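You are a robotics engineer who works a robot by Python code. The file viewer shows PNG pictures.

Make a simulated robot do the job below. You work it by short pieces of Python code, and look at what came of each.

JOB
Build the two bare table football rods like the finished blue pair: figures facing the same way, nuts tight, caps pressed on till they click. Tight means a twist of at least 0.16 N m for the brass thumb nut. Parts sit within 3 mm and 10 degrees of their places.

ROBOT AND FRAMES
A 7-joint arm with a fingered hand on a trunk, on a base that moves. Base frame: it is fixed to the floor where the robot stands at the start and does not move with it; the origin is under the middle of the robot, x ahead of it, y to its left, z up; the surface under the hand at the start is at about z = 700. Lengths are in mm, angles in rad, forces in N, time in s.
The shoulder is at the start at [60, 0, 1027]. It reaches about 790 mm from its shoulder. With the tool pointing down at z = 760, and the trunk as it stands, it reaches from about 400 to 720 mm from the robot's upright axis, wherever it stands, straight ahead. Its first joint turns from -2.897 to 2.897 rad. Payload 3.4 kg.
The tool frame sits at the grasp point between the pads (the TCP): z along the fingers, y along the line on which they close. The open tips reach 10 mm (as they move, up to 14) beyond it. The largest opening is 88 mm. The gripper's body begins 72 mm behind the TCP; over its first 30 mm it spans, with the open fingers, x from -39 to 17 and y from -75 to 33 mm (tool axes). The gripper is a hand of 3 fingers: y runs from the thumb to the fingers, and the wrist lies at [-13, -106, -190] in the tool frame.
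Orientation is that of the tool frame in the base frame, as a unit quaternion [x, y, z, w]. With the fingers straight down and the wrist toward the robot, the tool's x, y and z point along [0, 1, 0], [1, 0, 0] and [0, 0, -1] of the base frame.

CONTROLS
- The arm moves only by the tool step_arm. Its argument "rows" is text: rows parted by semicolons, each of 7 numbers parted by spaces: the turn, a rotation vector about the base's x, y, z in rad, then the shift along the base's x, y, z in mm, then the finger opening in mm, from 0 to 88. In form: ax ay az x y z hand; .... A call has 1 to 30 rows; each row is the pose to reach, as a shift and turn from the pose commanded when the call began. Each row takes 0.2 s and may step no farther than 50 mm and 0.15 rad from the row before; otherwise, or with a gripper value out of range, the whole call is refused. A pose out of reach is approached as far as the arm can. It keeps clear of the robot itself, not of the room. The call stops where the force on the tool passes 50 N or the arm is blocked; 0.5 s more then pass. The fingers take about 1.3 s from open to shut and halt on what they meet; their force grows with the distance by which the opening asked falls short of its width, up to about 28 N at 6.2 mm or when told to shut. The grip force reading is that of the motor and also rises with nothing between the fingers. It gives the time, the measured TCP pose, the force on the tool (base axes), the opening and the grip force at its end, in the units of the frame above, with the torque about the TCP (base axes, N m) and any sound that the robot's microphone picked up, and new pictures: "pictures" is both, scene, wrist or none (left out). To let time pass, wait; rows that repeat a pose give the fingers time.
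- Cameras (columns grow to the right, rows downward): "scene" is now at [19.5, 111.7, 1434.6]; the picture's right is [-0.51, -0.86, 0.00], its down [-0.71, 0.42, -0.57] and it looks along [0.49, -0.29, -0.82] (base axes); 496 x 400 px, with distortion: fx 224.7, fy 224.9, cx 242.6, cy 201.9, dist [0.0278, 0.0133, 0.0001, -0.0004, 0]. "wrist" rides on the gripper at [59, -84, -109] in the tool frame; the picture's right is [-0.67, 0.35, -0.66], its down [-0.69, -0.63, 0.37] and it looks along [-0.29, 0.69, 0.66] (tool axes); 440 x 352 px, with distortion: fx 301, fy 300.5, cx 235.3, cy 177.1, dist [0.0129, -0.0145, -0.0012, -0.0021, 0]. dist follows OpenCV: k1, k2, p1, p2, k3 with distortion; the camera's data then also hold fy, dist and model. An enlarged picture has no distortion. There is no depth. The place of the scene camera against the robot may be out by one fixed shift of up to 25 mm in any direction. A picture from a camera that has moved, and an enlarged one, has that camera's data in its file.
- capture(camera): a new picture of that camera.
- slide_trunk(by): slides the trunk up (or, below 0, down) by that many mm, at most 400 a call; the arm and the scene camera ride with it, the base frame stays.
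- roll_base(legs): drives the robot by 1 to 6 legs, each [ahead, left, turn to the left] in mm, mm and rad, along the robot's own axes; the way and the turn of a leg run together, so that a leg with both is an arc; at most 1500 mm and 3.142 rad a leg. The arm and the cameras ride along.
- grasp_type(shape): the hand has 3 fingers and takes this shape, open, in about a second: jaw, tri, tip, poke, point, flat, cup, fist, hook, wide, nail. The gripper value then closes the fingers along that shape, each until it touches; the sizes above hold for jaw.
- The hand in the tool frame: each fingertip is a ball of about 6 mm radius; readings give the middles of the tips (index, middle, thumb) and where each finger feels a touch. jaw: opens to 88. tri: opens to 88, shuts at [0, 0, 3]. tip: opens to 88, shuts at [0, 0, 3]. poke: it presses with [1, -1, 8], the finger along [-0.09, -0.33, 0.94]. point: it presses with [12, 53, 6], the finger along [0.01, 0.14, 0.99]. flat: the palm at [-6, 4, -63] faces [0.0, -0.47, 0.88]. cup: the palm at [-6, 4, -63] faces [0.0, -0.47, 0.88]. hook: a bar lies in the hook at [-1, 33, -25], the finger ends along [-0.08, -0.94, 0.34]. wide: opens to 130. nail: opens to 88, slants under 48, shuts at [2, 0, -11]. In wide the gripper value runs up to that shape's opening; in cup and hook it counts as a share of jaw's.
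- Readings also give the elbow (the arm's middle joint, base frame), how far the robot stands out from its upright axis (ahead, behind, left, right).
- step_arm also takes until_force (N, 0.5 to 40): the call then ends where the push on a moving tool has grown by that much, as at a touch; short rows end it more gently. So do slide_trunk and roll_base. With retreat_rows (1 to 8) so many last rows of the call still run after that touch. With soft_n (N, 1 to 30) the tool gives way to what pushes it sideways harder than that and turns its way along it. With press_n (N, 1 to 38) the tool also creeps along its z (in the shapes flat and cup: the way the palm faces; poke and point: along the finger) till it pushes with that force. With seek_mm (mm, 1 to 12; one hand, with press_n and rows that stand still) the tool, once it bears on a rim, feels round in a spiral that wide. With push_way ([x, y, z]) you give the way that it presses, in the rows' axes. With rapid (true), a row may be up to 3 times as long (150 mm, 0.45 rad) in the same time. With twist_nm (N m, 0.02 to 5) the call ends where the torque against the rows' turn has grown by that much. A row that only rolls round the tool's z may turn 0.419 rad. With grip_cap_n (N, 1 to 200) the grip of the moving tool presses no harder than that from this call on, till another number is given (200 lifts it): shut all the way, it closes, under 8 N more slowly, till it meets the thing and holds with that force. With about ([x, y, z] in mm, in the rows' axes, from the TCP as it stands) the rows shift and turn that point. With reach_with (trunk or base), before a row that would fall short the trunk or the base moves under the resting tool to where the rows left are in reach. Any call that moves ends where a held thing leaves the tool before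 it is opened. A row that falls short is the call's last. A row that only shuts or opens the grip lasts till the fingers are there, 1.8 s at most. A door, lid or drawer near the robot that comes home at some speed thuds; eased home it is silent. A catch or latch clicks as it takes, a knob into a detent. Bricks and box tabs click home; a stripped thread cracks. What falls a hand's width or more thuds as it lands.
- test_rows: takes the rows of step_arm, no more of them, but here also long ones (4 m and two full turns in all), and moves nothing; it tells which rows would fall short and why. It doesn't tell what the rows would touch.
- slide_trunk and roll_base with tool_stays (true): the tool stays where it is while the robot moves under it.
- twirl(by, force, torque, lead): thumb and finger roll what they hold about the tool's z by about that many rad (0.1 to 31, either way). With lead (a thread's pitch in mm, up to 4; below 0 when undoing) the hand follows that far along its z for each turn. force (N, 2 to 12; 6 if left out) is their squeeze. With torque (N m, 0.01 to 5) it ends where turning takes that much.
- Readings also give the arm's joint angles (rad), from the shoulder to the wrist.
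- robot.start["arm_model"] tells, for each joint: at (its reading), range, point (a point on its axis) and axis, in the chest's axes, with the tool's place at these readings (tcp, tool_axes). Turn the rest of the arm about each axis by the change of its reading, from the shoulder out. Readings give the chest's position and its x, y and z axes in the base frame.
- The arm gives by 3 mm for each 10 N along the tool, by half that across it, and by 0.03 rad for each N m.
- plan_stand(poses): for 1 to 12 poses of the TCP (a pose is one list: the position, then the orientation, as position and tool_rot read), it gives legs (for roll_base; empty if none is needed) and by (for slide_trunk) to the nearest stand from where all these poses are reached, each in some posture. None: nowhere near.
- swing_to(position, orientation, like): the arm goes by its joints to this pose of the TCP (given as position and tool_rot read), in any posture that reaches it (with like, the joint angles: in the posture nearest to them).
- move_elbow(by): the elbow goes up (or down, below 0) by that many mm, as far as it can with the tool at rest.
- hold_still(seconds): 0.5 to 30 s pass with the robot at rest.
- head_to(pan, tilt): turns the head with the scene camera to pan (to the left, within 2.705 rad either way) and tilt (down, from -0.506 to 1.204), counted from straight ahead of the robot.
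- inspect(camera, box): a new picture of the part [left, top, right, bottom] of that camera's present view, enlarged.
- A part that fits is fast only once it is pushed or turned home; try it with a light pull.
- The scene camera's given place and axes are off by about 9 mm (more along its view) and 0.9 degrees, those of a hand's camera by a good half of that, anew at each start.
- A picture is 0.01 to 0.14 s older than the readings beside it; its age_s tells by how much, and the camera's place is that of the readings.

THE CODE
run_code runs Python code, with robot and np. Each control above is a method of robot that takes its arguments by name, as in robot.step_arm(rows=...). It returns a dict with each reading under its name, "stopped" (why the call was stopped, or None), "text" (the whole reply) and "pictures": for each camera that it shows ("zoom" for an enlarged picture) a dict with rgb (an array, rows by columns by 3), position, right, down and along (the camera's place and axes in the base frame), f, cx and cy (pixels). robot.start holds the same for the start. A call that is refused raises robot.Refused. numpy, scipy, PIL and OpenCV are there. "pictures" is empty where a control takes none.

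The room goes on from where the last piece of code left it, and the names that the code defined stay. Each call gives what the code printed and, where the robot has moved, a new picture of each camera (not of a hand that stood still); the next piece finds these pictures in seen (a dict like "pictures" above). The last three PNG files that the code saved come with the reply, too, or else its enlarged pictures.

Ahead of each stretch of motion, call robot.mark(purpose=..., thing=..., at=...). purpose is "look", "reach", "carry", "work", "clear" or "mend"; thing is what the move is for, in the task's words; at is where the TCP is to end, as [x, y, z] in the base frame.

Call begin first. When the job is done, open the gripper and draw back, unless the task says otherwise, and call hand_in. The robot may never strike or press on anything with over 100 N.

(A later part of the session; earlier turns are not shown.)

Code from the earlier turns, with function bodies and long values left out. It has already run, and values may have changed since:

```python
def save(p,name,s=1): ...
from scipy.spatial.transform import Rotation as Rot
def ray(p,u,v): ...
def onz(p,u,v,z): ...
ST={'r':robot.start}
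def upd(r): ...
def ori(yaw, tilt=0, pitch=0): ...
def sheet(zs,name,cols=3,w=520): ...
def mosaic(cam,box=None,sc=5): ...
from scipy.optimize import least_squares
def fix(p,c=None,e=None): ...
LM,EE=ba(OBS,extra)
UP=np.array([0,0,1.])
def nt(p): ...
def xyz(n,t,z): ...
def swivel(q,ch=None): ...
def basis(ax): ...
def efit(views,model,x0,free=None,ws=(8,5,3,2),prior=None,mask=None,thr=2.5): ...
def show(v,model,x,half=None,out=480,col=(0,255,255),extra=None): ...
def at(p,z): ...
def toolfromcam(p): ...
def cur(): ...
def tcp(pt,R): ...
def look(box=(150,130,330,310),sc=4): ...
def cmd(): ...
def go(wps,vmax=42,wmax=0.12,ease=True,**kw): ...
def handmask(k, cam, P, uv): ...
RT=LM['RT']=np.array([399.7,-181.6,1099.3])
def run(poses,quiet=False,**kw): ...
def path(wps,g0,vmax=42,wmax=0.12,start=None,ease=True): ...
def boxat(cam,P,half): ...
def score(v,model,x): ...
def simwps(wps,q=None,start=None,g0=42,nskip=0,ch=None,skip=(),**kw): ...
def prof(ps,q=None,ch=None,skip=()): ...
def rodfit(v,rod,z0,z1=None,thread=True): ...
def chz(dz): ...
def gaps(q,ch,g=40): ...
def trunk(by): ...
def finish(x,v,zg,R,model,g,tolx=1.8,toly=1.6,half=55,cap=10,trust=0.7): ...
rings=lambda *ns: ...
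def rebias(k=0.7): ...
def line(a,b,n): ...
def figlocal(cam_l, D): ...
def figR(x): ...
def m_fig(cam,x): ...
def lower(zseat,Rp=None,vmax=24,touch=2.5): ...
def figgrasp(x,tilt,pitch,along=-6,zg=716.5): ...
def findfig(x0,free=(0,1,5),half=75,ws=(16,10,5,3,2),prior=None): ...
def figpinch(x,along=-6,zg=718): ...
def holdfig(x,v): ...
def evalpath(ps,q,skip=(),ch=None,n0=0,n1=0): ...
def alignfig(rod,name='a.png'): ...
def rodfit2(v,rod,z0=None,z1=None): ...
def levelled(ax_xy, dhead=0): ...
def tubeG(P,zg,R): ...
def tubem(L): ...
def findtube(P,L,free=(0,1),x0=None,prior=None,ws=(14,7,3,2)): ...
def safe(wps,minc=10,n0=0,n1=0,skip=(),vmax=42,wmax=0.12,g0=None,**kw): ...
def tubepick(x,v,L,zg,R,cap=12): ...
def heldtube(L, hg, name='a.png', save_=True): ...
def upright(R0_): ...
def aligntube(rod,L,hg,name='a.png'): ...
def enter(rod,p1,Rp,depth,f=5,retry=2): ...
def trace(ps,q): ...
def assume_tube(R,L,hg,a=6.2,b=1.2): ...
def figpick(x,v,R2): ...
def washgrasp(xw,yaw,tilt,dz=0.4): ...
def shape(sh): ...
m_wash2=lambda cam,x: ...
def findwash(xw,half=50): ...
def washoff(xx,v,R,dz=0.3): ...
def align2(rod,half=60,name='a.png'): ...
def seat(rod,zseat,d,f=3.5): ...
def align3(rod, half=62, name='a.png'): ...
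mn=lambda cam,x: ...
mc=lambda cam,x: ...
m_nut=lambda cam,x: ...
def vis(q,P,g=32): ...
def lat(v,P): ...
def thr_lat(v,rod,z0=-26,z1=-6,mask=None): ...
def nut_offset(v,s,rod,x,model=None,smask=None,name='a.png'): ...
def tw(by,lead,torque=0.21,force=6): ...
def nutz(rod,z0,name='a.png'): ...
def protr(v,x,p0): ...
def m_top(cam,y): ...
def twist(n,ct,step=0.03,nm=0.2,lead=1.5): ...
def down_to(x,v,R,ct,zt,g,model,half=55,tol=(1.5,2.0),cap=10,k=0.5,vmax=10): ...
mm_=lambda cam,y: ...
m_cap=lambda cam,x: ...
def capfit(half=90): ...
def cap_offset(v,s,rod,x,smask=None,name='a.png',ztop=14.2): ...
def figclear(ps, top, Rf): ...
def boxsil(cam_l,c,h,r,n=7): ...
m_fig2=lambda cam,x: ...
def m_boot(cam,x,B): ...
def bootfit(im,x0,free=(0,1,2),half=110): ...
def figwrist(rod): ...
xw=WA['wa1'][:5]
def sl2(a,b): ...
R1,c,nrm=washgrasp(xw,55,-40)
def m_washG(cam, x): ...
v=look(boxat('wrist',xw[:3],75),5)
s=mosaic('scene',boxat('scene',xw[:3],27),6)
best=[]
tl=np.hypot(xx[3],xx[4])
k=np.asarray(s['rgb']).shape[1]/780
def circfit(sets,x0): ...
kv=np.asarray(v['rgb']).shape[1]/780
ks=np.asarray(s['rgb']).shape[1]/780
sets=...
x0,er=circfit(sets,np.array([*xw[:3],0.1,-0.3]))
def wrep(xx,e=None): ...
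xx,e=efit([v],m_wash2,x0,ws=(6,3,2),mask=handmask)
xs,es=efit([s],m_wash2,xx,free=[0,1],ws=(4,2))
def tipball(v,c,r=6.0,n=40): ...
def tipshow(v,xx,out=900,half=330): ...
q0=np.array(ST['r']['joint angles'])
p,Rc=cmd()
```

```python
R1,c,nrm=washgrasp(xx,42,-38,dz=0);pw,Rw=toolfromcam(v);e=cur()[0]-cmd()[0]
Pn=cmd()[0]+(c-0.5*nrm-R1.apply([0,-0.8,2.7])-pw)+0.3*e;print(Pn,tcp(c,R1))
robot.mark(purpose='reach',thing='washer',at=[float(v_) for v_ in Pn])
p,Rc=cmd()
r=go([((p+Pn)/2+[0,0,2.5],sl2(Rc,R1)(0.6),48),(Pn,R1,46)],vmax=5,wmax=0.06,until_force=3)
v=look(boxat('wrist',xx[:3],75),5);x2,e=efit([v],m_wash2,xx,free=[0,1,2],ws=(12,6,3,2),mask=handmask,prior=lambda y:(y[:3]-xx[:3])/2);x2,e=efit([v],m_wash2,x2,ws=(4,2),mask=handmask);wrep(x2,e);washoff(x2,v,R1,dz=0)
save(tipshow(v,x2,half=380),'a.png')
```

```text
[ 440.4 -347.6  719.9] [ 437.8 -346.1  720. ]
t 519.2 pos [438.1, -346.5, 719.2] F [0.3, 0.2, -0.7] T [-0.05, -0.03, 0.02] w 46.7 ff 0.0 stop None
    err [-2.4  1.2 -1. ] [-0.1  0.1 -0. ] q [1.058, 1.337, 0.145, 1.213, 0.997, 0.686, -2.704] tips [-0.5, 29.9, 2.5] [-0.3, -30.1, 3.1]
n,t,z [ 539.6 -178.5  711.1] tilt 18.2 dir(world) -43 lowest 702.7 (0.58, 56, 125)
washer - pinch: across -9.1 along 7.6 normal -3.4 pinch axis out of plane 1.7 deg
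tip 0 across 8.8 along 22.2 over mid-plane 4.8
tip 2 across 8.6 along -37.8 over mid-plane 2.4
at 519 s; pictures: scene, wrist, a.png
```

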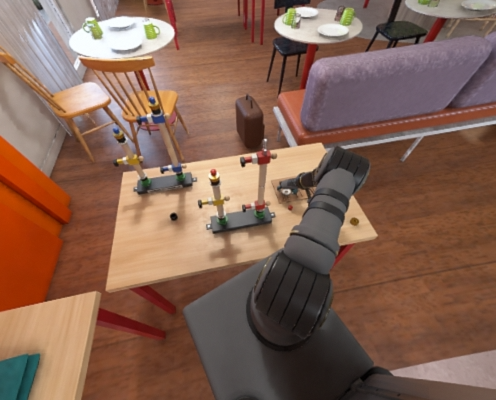

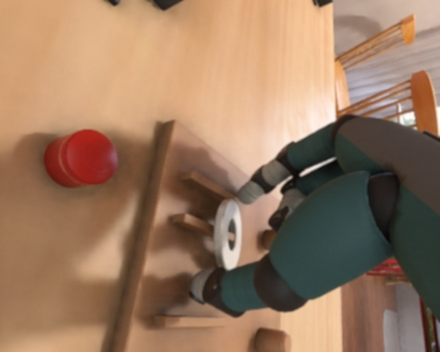

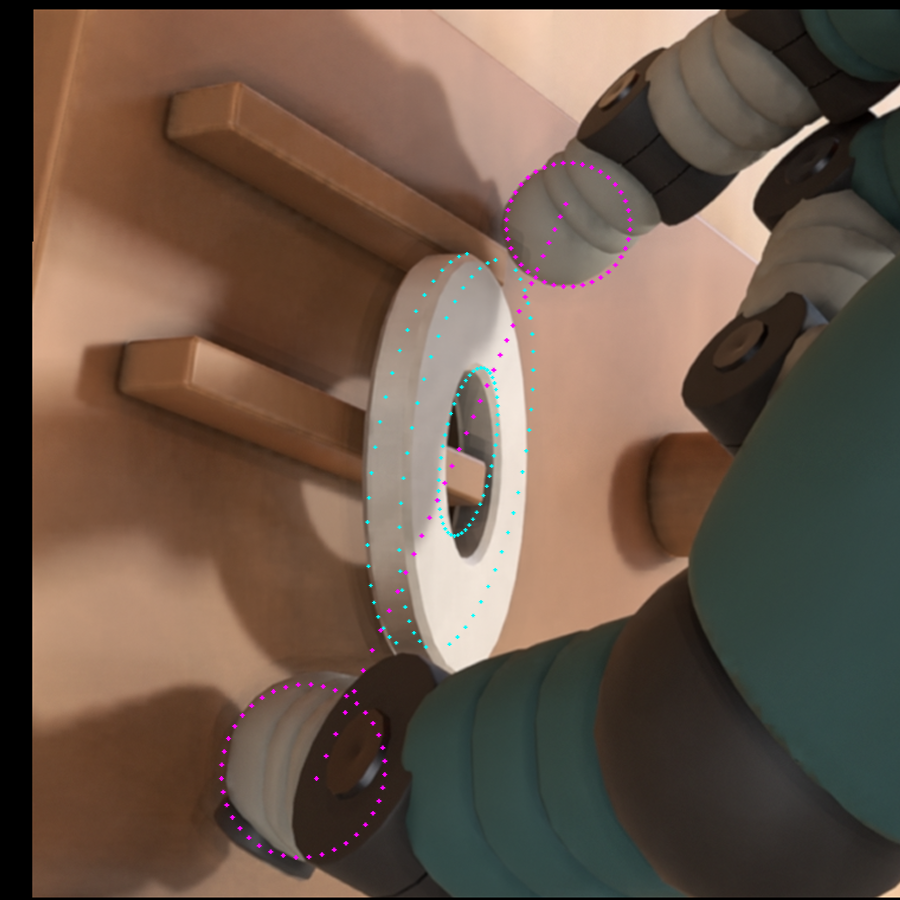

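```python
s=mosaic('scene',boxat('scene',xx[:3],27),6)
print(np.asarray(v['rgb']).shape,np.asarray(s['rgb']).shape)
sheet([v,s],'a.png',w=780);sheet([show(v,m_wash2,xx,out=780,half=300),show(s,m_wash2,xs,out=780,half=90)],'b.png',w=780)
```

```text
(750, 750, 3) (324, 324, 3)
at 519 s; pictures: a.png, b.png
```

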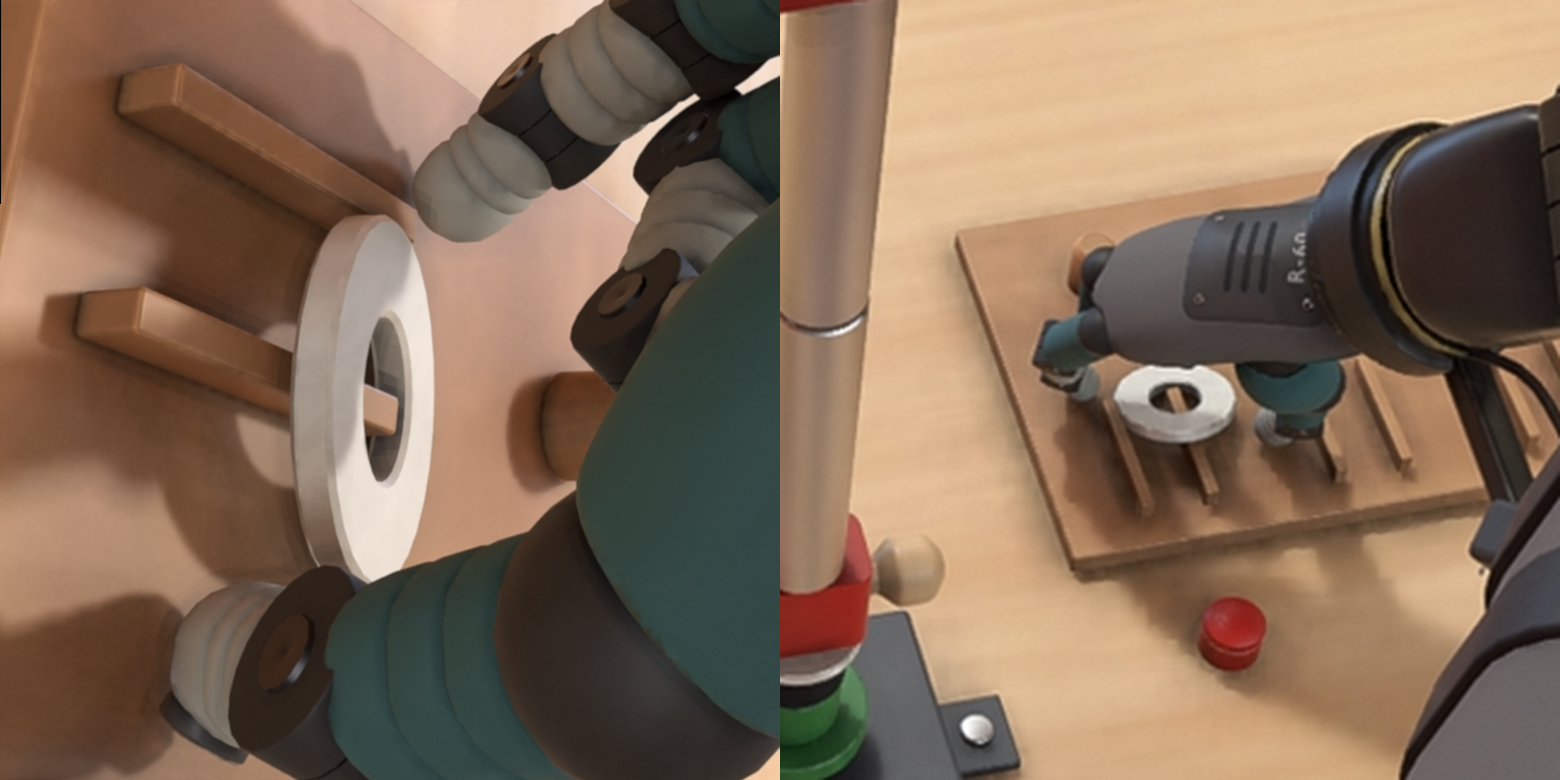

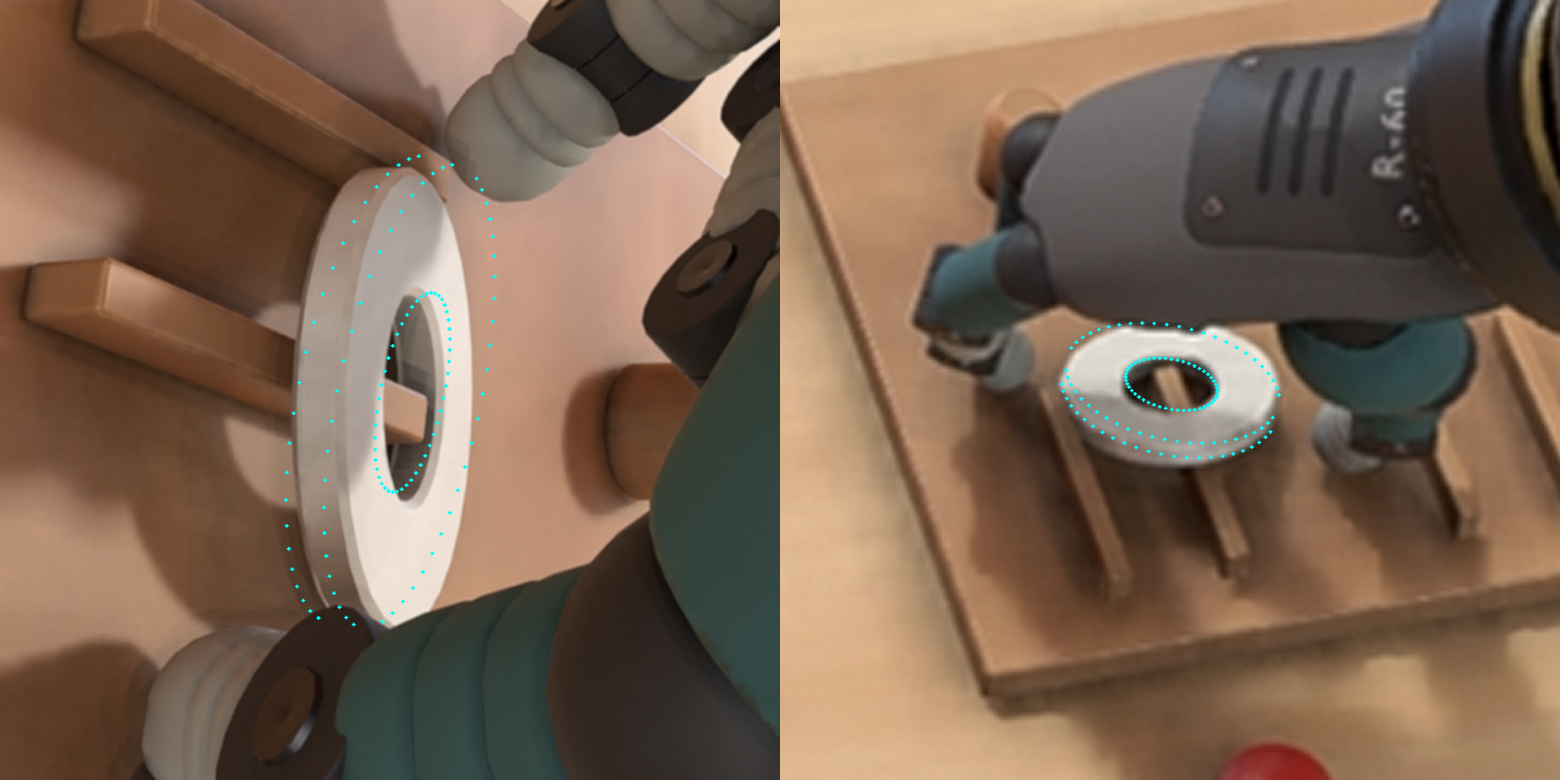

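```python
kv=750/780;ks=324/780
sets=[(v,kv,[(385,217),(405,232),(425,290),(434,380),(428,480),(412,550),(350,560),(337,480),(335,390),(343,300),(362,240)],17.7),(v,kv,[(388,312),(403,335),(410,400),(403,460),(385,486),(368,460),(364,400),(370,340)],8.2),(s,ks,[(335,400),(455,400),(395,431),(360,422),(432,422),(395,367)],17.8)]
x0,er=circfit(sets,xx);print(er);wrep(x0)
xx,e=efit([v],m_wash2,x0,ws=(5,3,2),mask=handmask);wrep(xx,e);washoff(xx,v,R1,dz=0)
xs,es=efit([s],m_wash2,xx,ws=(4,2),prior=lambda y:np.array([(y[2]-xx[2])*3]));wrep(xs,es)
v_=look(boxat('wrist',xx[:3],75),5);x_,e=efit([v_],m_wash2,xx,ws=(5,3,2),mask=handmask);wrep(x_,e)
sheet([tipshow(v,xx,half=380),show(s,m_wash2,xs,out=780,half=90)],'a.png',w=780)
```

```text
0.5570683325233771
n,t,z [ 530.7 -182.2  717.3] tilt 17.3 dir(world) -15 lowest 709.1 None
n,t,z [ 531.9 -181.5  716.7] tilt 16.5 dir(world) -14 lowest 708.7 (0.47, 86, 125)
washer - pinch: across -2.3 along 1.1 normal -0.0 pinch axis out of plane 9.4 deg
n,t,z [ 532.  -183.1  716.6] tilt 15.2 dir(world) -15 lowest 709.0 (0.2, 111, 126)
n,t,z [ 532.2 -181.4  716.5] tilt 16.4 dir(world) -14 lowest 708.5 (0.53, 88, 125)
tip 0 across 2.0 along 28.3 over mid-plane 5.3
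tip 2 across 1.9 along -30.8 over mid-plane -5.1
at 519 s; pictures: a.png
```

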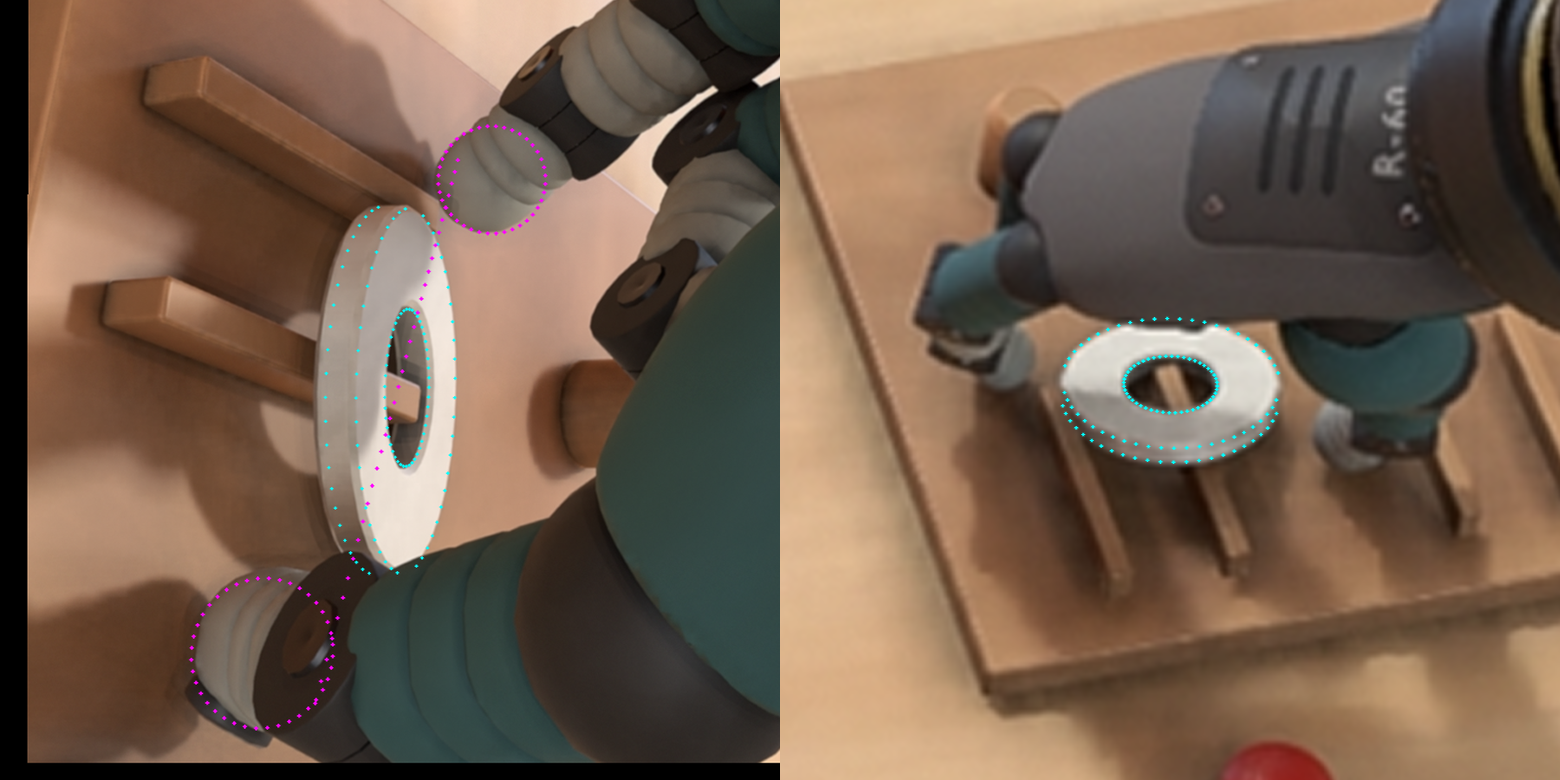

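```python
pg=[nt(LM[k])[:2].round(1) for k in ('t1','t2','t3','t4')];print('pegs',pg)
q0=np.array(ST['r']['joint angles']);p,Rc=cmd();yv=Rc.apply([0,1,0]);ax_=np.cross(UP,yv);ax_/=np.linalg.norm(ax_)
Rd=Rot.from_rotvec(ax_*np.radians(11))*Rc;IX=np.array([-0.3,29.5,2.6]);TH=np.array([0,-30,2.4])
def byidx(n,t,z): return xyz(n,t,z)-Rd.apply(IX)
print('now idx',nt(cur()[0]+Rc.apply(IX)),'thumb',nt(cur()[0]+Rc.apply(TH)),'then thumb',nt(byidx(546.2,-182.5,718.8)+Rd.apply(TH)))
w=[(p+[0,0,10],sl2(Rc,Rd)(0.35),46),(byidx(546.2,-182.5,727),Rd,46),(byidx(546.2,-182.5,718.8),Rd,46),(byidx(557,-184,718),Rd,46),(byidx(564,-193,717),Rd,46),(byidx(567,-209,717),Rd,46)]
ps=path(w,46,vmax=5,wmax=0.06);q1,c_,mm,me,dq=evalpath(ps,q0);print(len(ps),c_,mm,me,dq,q1.round(2),swivel(q1))
W=xyz(560,-200,712)
for yaw in (-20,0,15,30,45):
    Rn=ori(yaw);ps=path([(w[-1][0]+[0,0,25],sl2(Rd,Rn)(0.2),46),(at(W,760),Rn,46),(W,Rn,46)],46,start=(w[-1][0],Rd));q2,c_,mm,me,dq=evalpath(ps,q1);print(yaw,len(ps),c_,'m %.2f e %.1f dq %.2f sw %.0f'%(mm,me,dq,swivel(q2)),q2.round(2).tolist())
    for y2 in (-50,-20,10):
        R2=ori(y2);P2=at(RT,RT[2]+20);s2=sl2(Rn,R2)
        ww=[(W+[0,0,50],Rn,0),(xyz(560,-190,980),s2(0.2),0),(xyz(525,-115,1135),s2(0.55),0),(P2+xyz(30,-18,22),s2(0.9),0),(P2,R2,0)]
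        ps=path(ww,34,start=(W,Rn));ps=[(a,b,34) for a,b,c_ in ps];q3,c_,mm,me,dq=evalpath(ps,q2,n1=3)
        print('    place',y2,len(ps),c_,'m %.2f e %.1f dq %.2f sw %.0f'%(mm,me,dq,swivel(q3)),q3.round(2).tolist(),'vis',vis(q3,at(RT,1105)))
```

```text
pegs [array([ 587.4, -173.9]), array([ 587.5, -234.1]), array([ 587., -294.]), array([ 586.8, -354.1])]
now idx [ 543.4 -155.8  716.7] thumb [ 514.6 -207.8  716.4] then thumb [ 517.9 -233.6  729.9]
20 70.4 0.3081794522346919 0.013038030152216763 0.03873923167569382 [ 0.9  1.4 -0.1  0.9  0.9  0.7 -2.4] 2.9360872474741595
-20 14 39.7 m 0.59 e 0.0 dq 0.09 sw -9 [0.96, 1.32, 0.14, 1.24, 1.42, 0.22, -1.97]
    place -50 17 23.4 m 0.47 e 0.0 dq 0.41 sw -10 [-0.26, -0.26, -0.56, 2.1, -0.67, 0.79, 0.91] vis (-1, 47)
    place -20 17 26.6 m 0.46 e 0.0 dq 0.17 sw -6 [0.13, -0.24, -0.4, 2.1, 0.05, 0.63, -0.23] vis (1, 47)
    place 10 17 31.1 m 0.60 e 0.0 dq 0.14 sw -2 [0.4, -0.09, -0.31, 1.97, 0.6, 0.91, -1.18] vis (11, 48)
0 12 67.3 m 0.59 e 0.0 dq 0.09 sw 1 [0.91, 1.41, -0.01, 1.04, 1.14, 0.56, -1.87]
    place -50 18 37.0 m 0.47 e 0.0 dq 0.37 sw -5 [0.02, -0.23, -0.32, 2.1, -0.56, 0.75, 0.83] vis (-1, 47)
    place -20 17 40.7 m 0.46 e 0.0 dq 0.22 sw -4 [0.29, -0.23, -0.26, 2.1, 0.12, 0.63, -0.29] vis (1, 47)
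    place 10 17 46.2 m 0.60 e 0.0 dq 0.16 sw -1 [0.48, -0.09, -0.23, 1.97, 0.61, 0.91, -1.19] vis (11, 48)
15 10 70.5 m 0.53 e 0.0 dq 0.10 sw 4 [0.91, 1.53, -0.07, 0.79, 0.99, 0.81, -1.87]
    place -50 18 37.2 m 0.47 e 0.0 dq 0.34 sw -3 [0.15, -0.22, -0.21, 2.1, -0.52, 0.74, 0.8] vis (-2, 12)
    place -20 17 41.1 m 0.46 e 0.0 dq 0.26 sw -3 [0.36, -0.22, -0.2, 2.1, 0.15, 0.63, -0.31] vis (1, 47)
    place 10 17 46.7 m 0.58 e 0.0 dq 0.19 sw -1 [0.51, -0.09, -0.2, 1.97, 0.61, 0.91, -1.19] vis (11, 48)
30 8 73.2 m 0.21 e 3.5 dq 0.20 sw 79 [0.93, 1.81, -0.13, 0.24, 0.86, 1.14, -1.81]
    place -50 20 35.7 m 0.21 e 0.0 dq 0.35 sw -2 [0.23, -0.22, -0.14, 2.1, -0.49, 0.73, 0.78] vis (-4, 12)
    place -20 18 40.4 m 0.21 e 0.0 dq 0.35 sw -3 [0.4, -0.22, -0.17, 2.1, 0.16, 0.63, -0.32] vis (1, 47)
    place 10 17 47.1 m 0.21 e 0.1 dq 0.36 sw -1 [0.52, -0.08, -0.19, 1.97, 0.61, 0.91, -1.19] vis (11, 48)
45 8 72.3 m 0.18 e 24.5 dq 0.40 sw -173 [0.92, 1.81, -0.13, 0.22, 0.81, 1.26, -1.99]
    place -50 21 34.0 m 0.18 e 21.1 dq 0.41 sw -2 [0.27, -0.22, -0.1, 2.1, -0.48, 0.73, 0.77] vis (-5, 12)
    place -20 18 40.8 m 0.18 e 21.0 dq 0.37 sw -2 [0.41, -0.22, -0.16, 2.1, 0.17, 0.63, -0.32] vis (1, 47)
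    place 10 17 47.7 m 0.18 e 21.1 dq 0.27 sw -1 [0.51, -0.09, -0.21, 1.97, 0.61, 0.91, -1.19] vis (11, 48)
at 519 s; pictures: none, as the robot has not moved
```

```python
e=cur()[0]-cmd()[0];print(e);eb=0.6*e;eb[2]=0
robot.mark(purpose='mend',thing='washer',at=[float(v_) for v_ in byidx(567,-209,717)])
r=go([(p+[0,0,11],sl2(Rc,Rd)(0.4),46),(byidx(546.2,-182.5,727)-eb,Rd,46),(byidx(546.2,-182.5,723)-eb,Rd,46)],vmax=8,wmax=0.08)
v=look(boxat('wrist',xx[:3],75),5);s=mosaic('scene',boxat('scene',xx[:3],27),6)
x2,e=efit([v],m_wash2,xx,ws=(8,4,2),mask=handmask,prior=lambda y:(y[:3]-xx[:3])/1);wrep(x2,e)
pw,Rw=toolfromcam(v);print('index',nt(pw+Rw.apply(ST['r']['fingertips'][0])),'thumb',nt(pw+Rw.apply(ST['r']['fingertips'][2])))
sheet([tipshow(v,x2,half=380),show(s,m_wash2,xs,out=780,half=110)],'a.png',w=780)
```

```text
[-2.4  1.2 -1. ]
t 521.7 pos [433.5, -371.7, 730.5] F [-1.0, -0.1, -0.1] T [-0.01, 0.02, 0.0] w 46.7 ff 0.0 stop None
    err [-0.4  1.9 -1.1] [-0.2  0.2 -0. ] q [0.922, 1.278, 0.0, 1.203, 0.932, 0.623, -2.56] tips [-0.5, 29.9, 2.5] [-0.3, -30.1, 3.1]
n,t,z [ 531.6 -180.2  716.3] tilt 17.0 dir(world) -15 lowest 708.2 (0.4, 79, 128)
index [ 546.9 -179.7  721. ] thumb [ 518.6 -231.5  731.7]
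tip 0 across -11.3 along 6.9 over mid-plane 10.4
tip 2 across -11.5 along -53.1 over mid-plane 11.3
at 522 s; pictures: scene, wrist, a.png
```

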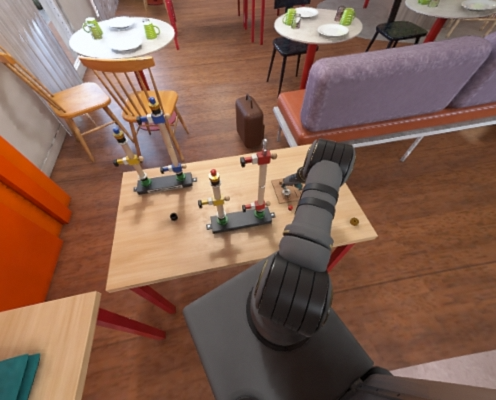

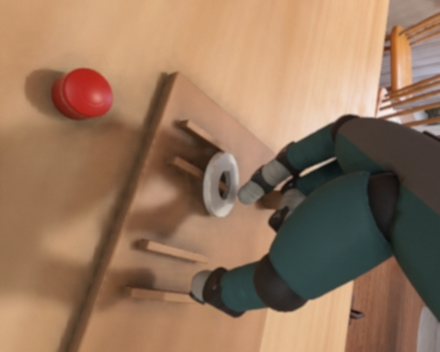

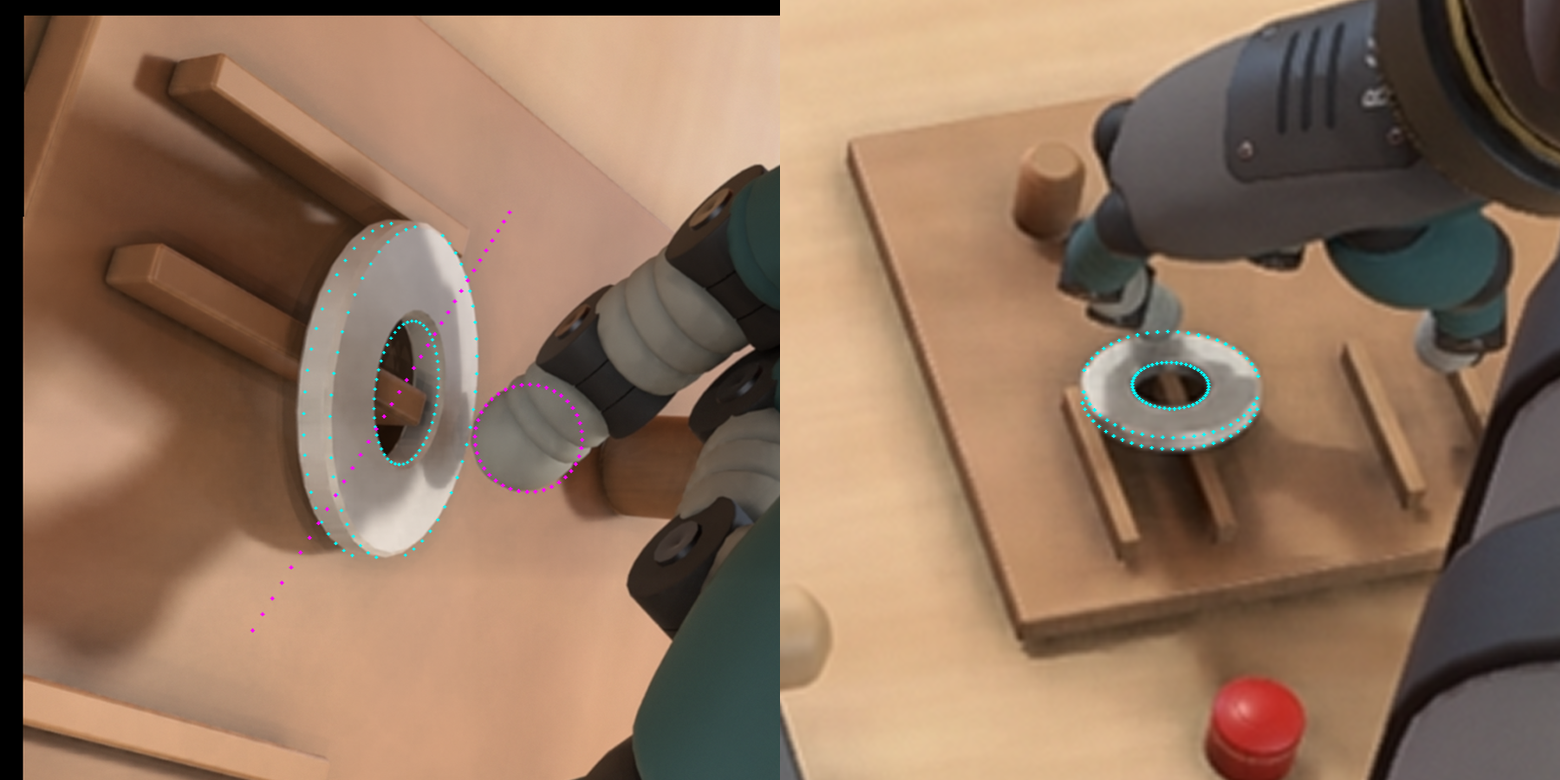

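```python
p,Rc=cmd();p=p+xyz(-1.3,-0.7,0)
r=run([(p+[0,0,-k],Rc,46) for k in (1.5,2.8,3.8,4.8)],until_force=2)
p=cmd()[0];print(r.get('touch'))
if r.get('touch') is not None:
    ps=path([(p+xyz(11,-1,-0.3),Rc,46),(p+xyz(18.5,-10,-1.2),Rc,46),(p+xyz(21.5,-27,-1.6),Rc,46)],46,vmax=3.5,ease=False)
    r=run(ps,press_n=2,push_way=[0,0,-1]);print(r['text'])
v=look(boxat('wrist',xyz(555,-195,711),80),5);s=mosaic('scene',boxat('scene',xyz(555,-195,711),27),6);sheet([v,s],'a.png',w=780)
```

```text
t 523.0 pos [431.4, -372.0, 728.5] F [0.5, -0.1, 1.5] T [0.04, -0.04, -0.02] w 46.7 ff 0.0 stop stopped in row 4: the force on the tool changed by as much as was asked; the commanded pose now lies on the row's line, as far along as the tool got
    ['touch: [[2.5, 32.0, 9.9], -, -]']
    err [-1.9  1.7  0. ] [ 0.   0.1 -0.1] q [0.929, 1.279, 0.002, 1.206, 0.935, 0.621, -2.571] tips [-0.5, 29.9, 2.5] [-0.3, -30.1, 3.1]
[[2.5, 32.0, 9.9], None, None]
t 526.1 pos [441.6, -402.5, 724.3] F [0.7, 1.8, 4.1] T [0.07, -0.07, 0.03] w 48.0 ff 0.0 stop None
    ['touch: [[3.0, 31.4, 9.6], -, -]']
    err [0. 0. 0.] [0. 0. 0.] q [0.918, 1.419, -0.058, 0.929, 0.878, 0.744, -2.443] tips [0.3, 28.6, 3.8] [-0.3, -30.1, 3.1]
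t: 526.1
position: [441.6, -402.5, 724.3]
tool_rot: [0.386, 0.903, -0.151, 0.115]
force: [0.7, 1.8, 4.1]
wrist_torque: [0.07, -0.07, 0.03]
width: 48.0
finger_force: 0.0
shape: tip
fingertips: [[0.3, 28.6, 3.8], [-6.7, -2.9, -40.0], [-0.3, -30.1, 3.1]]
touch: [[3.0, 31.4, 9.6], -, -]
joint angles: [0.918, 1.419, -0.058, 0.929, 0.878, 0.744, -2.443]
elbow: [218.7, -211.6, 1118.5]
joints allow a turn about the tool's z of: [0.524, -0.349]
trunk travel left (down, up): [-585.0, 5.0]
robot x, y, heading: [0.3, -2.5, -0.004]
stands out: [478.0, 245.0, 237.0, 456.0]
chest position: [-0.2, 0.3, 1112.1]
chest axes: [[1.0, 0.0, 0.0004], [0.0, 1.0, 0.0], [-0.0004, 0.0, 1.0]]
head pan, tilt: [-0.536, 0.97]
at 526 s; pictures: scene, wrist, a.png
```

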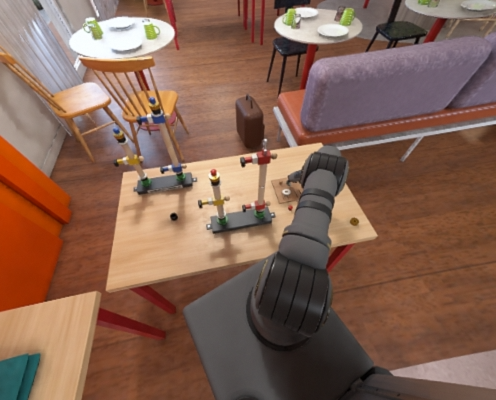

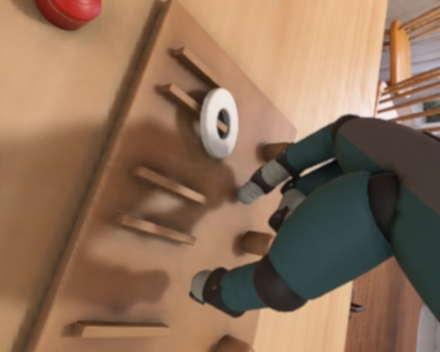

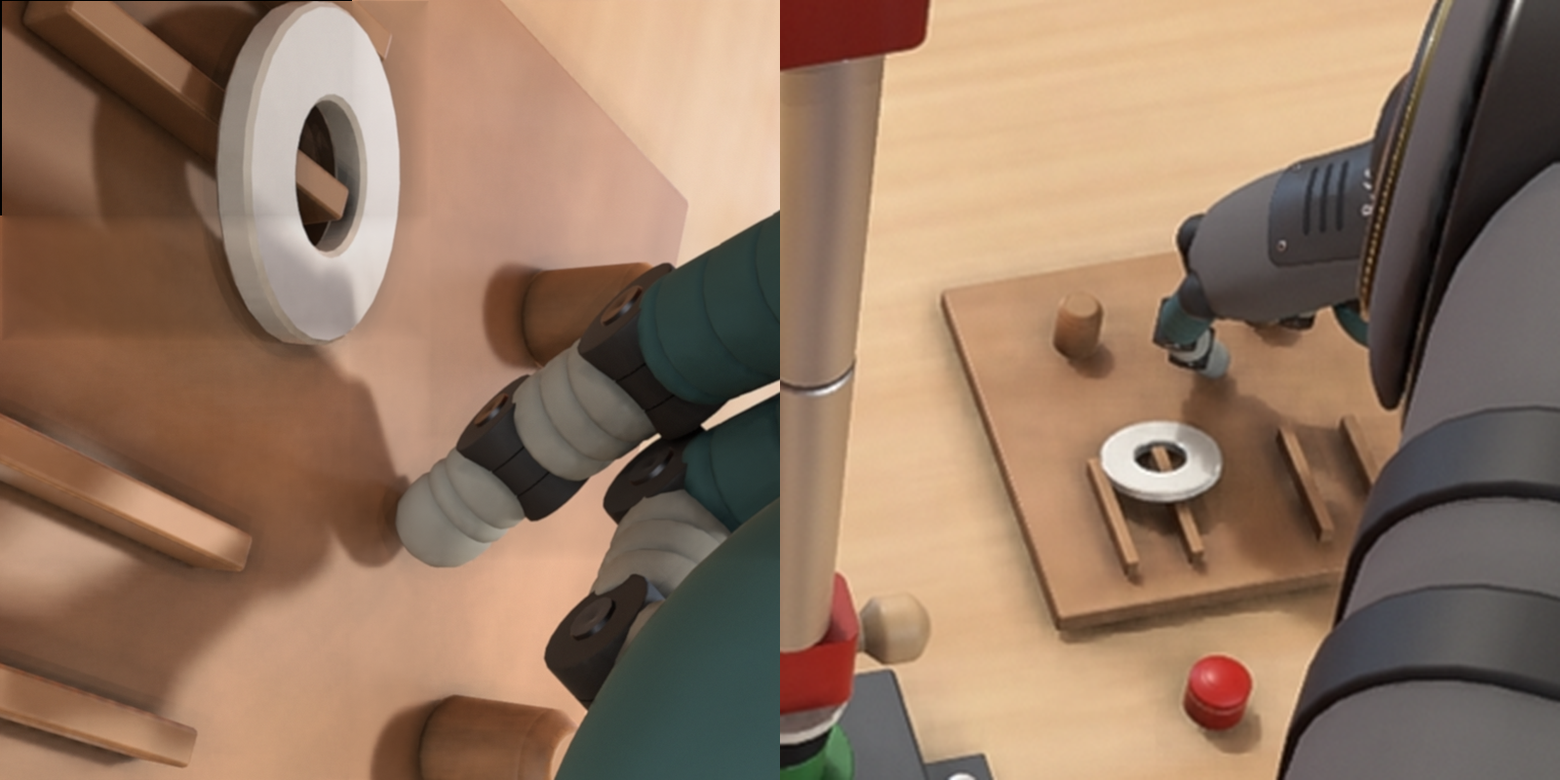

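```python
p,Rc=cmd();print(np.degrees((Rc*Rd.inv()).as_rotvec()))
robot.mark(purpose='mend',thing='washer',at=[float(v_) for v_ in byidx(523,-173.5,719.3)])
r=safe([(p+[0,0,14],Rd,46),(byidx(535,-190,737),Rd,46),(byidx(503,-173.5,735),Rd,46),(byidx(503,-173.5,727),Rd,46)],vmax=14)
v=look(boxat('wrist',xyz(520,-180,718),80),5);s=mosaic('scene',boxat('scene',xx[:3],27),6)
x2,e=efit([v],m_wash2,xx,ws=(8,4,2),mask=handmask,prior=lambda y:(y[:3]-xx[:3])/1);wrep(x2,e)
xs,es=efit([s],m_wash2,xs,ws=(4,2),prior=lambda y:np.array([(y[2]-716.6)*3]));wrep(xs,es)
pw,Rw=toolfromcam(v);print('index cam',nt(pw+Rw.apply(IX)),'arm',nt(cur()[0]+Rd.apply(IX)))
sheet([tipshow(v,x2,half=380),show(s,m_wash2,xs,out=780,half=110,extra=tipball(s,cur()[0]+Rd.apply(IX)))],'a.png',w=780)
```

```text
[ 0.1 -0.   0. ]
plan: rows 10 clear 67.6 margin 0.25 err 0.0 dq 0.11 sw -5 [1.03, 1.15, 0.08, 1.47, 0.99, 0.53, -2.75]
t 528.5 pos [394.3, -350.4, 733.9] F [0.1, -0.1, 1.2] T [-0.02, -0.01, 0.02] w 46.5 ff 0.1 stop None
    err [-0.5 -1.7 -0.8] [-0.1  0.2 -0. ] q [1.033, 1.155, 0.089, 1.463, 0.97, 0.524, -2.733] tips [0.3, 28.6, 3.8] [-0.3, -30.1, 3.1]
n,t,z [ 529.7 -182.7  718.3] tilt 15.5 dir(world) -16 lowest 710.6 (0.24, 86, 128)
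n,t,z [ 532.3 -182.7  716.6] tilt 18.0 dir(world) -12 lowest 708.2 (0.33, 76, 126)
index cam [ 503.3 -175.5  726.2] arm [ 503.1 -175.2  726.2]
tip 0 across 27.3 along -8.7 over mid-plane 0.9
tip 2 across 27.2 along -67.4 over mid-plane 4.1
at 529 s; pictures: scene, wrist, a.png
```

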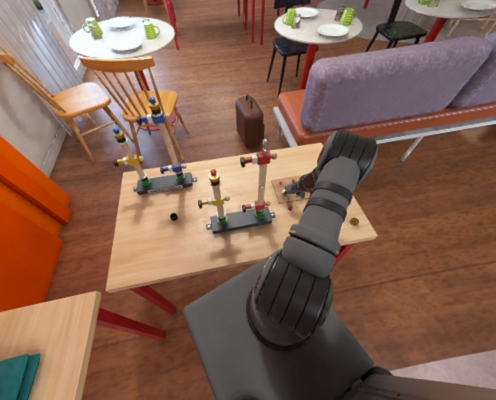

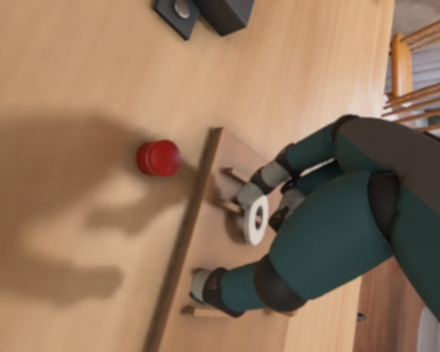

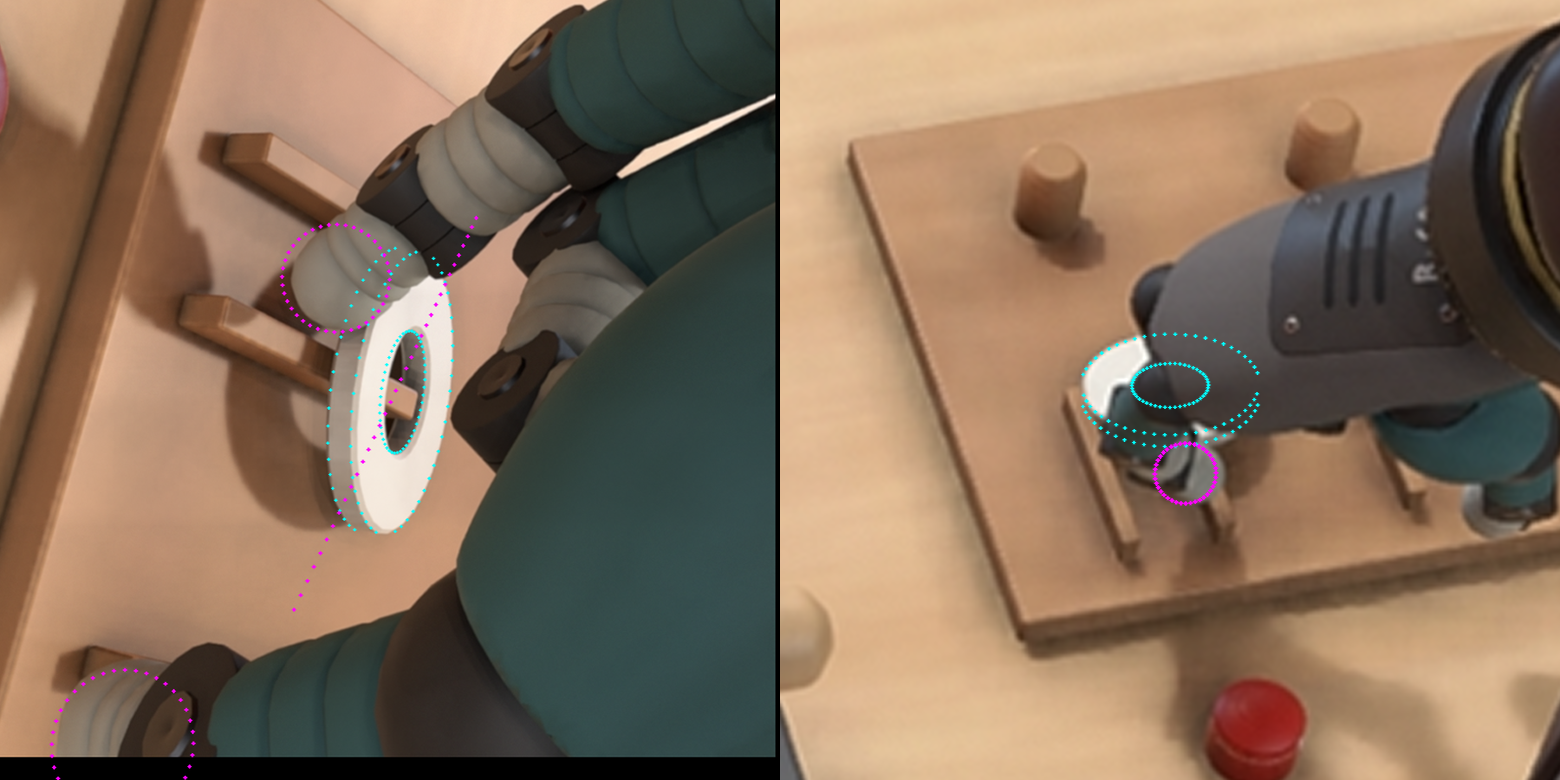

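```python
p,Rc=cmd();p1=p+xyz(0,1.8,-6.6)
ps=[(p+xyz(0,1.3,-3),Rd,46),(p+xyz(0,1.8,-5.6),Rd,46),(p1+xyz(1.5,0,0),Rd,46)]+[(p1+xyz(k,0,-0.03*k),Rd,46) for k in (4.5,7.5,10.5,13.5,16,18,19.3)]
r=run(ps,until_force=4)
v=look(boxat('wrist',xyz(538,-184,716),80),5);s=mosaic('scene',boxat('scene',xx[:3],27),6)
pw,Rw=toolfromcam(v);print('index cam',nt(pw+Rw.apply(IX)),'arm',nt(cur()[0]+Rd.apply(IX)))
sheet([v,s],'a.png',w=780)
```

```text
t 530.9 pos [414.3, -355.2, 726.8] F [0.0, 0.2, -0.1] T [0.0, -0.02, -0.04] w 46.5 ff 0.0 stop None
    err [-0.  -1.2 -1.5] [-0.2  0.2  0. ] q [0.986, 1.216, 0.07, 1.358, 0.948, 0.545, -2.663] tips [0.3, 28.6, 3.8] [-0.3, -30.1, 3.1]
index cam [ 522.  -172.8  717.5] arm [ 522.7 -172.9  718.3]
at 531 s; pictures: scene, wrist, a.png
```

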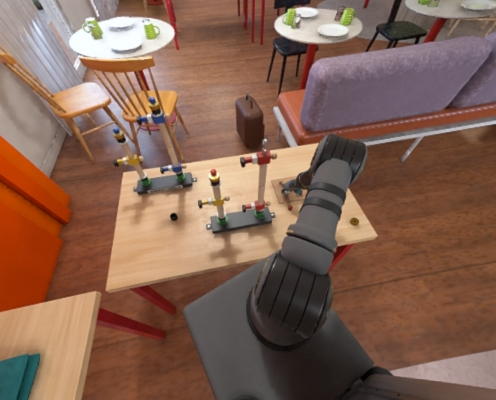

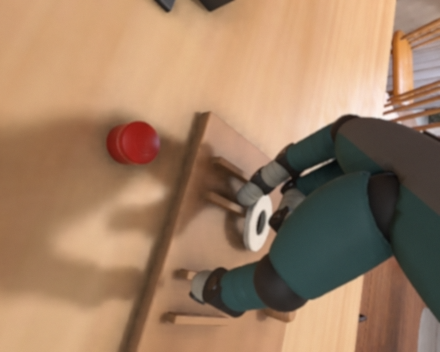

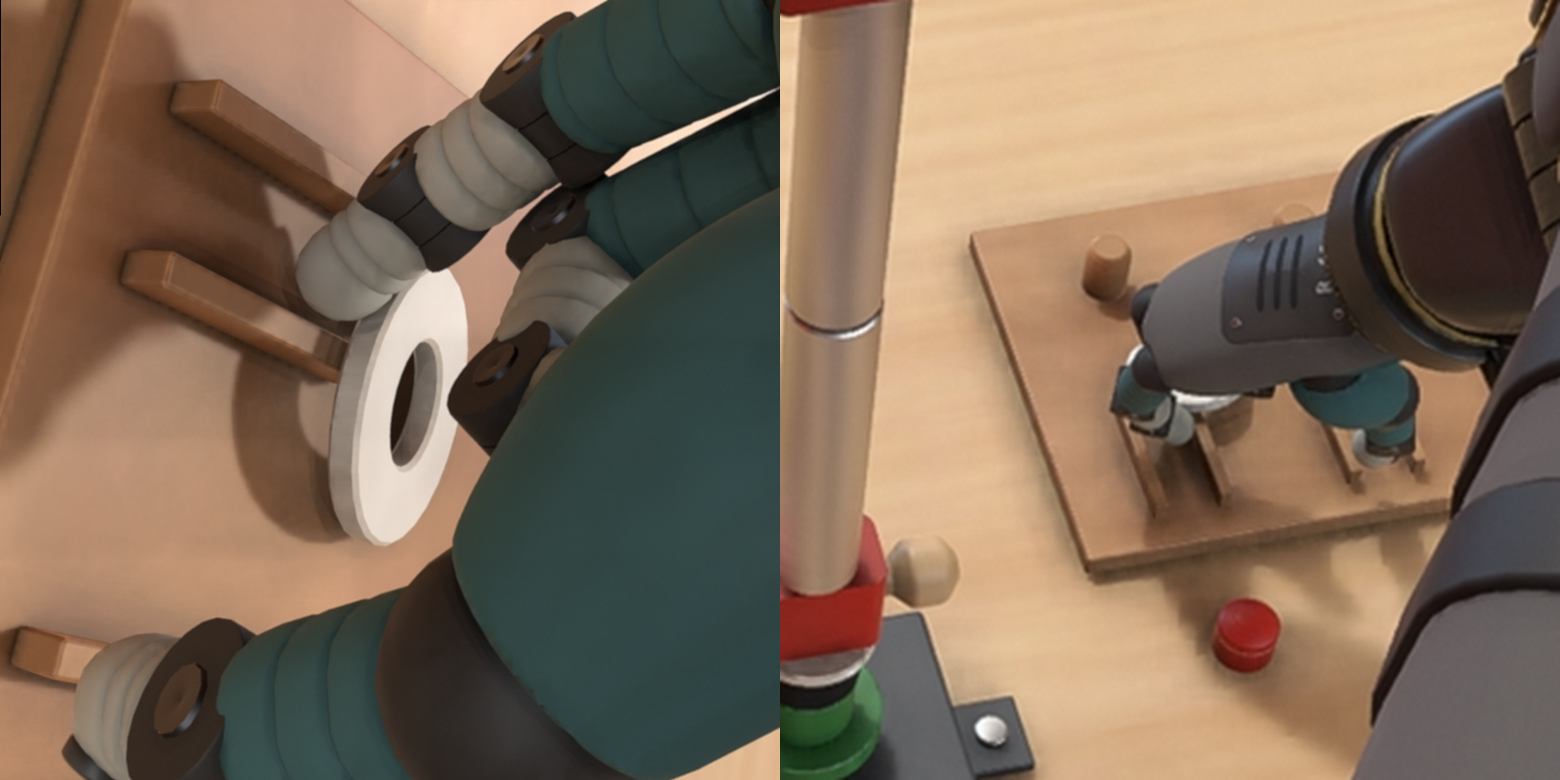

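```python
kv=np.asarray(v['rgb']).shape[1]/780
sets=[(v,kv,[(440,272),(460,285),(468,330),(445,440),(415,510),(385,543),(365,528),(355,470),(360,400),(385,320),(410,283)],17.7),(v,kv,[(428,340),(440,355),(438,400),(422,445),(402,466),(391,450),(393,410),(410,360)],8.2)]
c0=xyz(544,-185,716);x0,er=circfit(sets,np.array([*c0,0.25,-0.1]));print(er);wrep(x0)
xx,e=efit([v],m_wash2,x0,ws=(5,3,2),mask=handmask);wrep(xx,e)
save(tipshow(v,xx,half=380),'a.png')
```

```text
0.568936400374094
n,t,z [ 544.6 -183.5  714.7] tilt 16.7 dir(world) -34 lowest 706.7 None
n,t,z [ 541.4 -184.5  717.2] tilt 14.9 dir(world) -31 lowest 709.7 (0.27, 86, 125)
tip 0 across 21.8 along -0.7 over mid-plane -4.9
tip 2 across 21.7 along -59.0 over mid-plane 2.4
at 531 s; pictures: a.png
```

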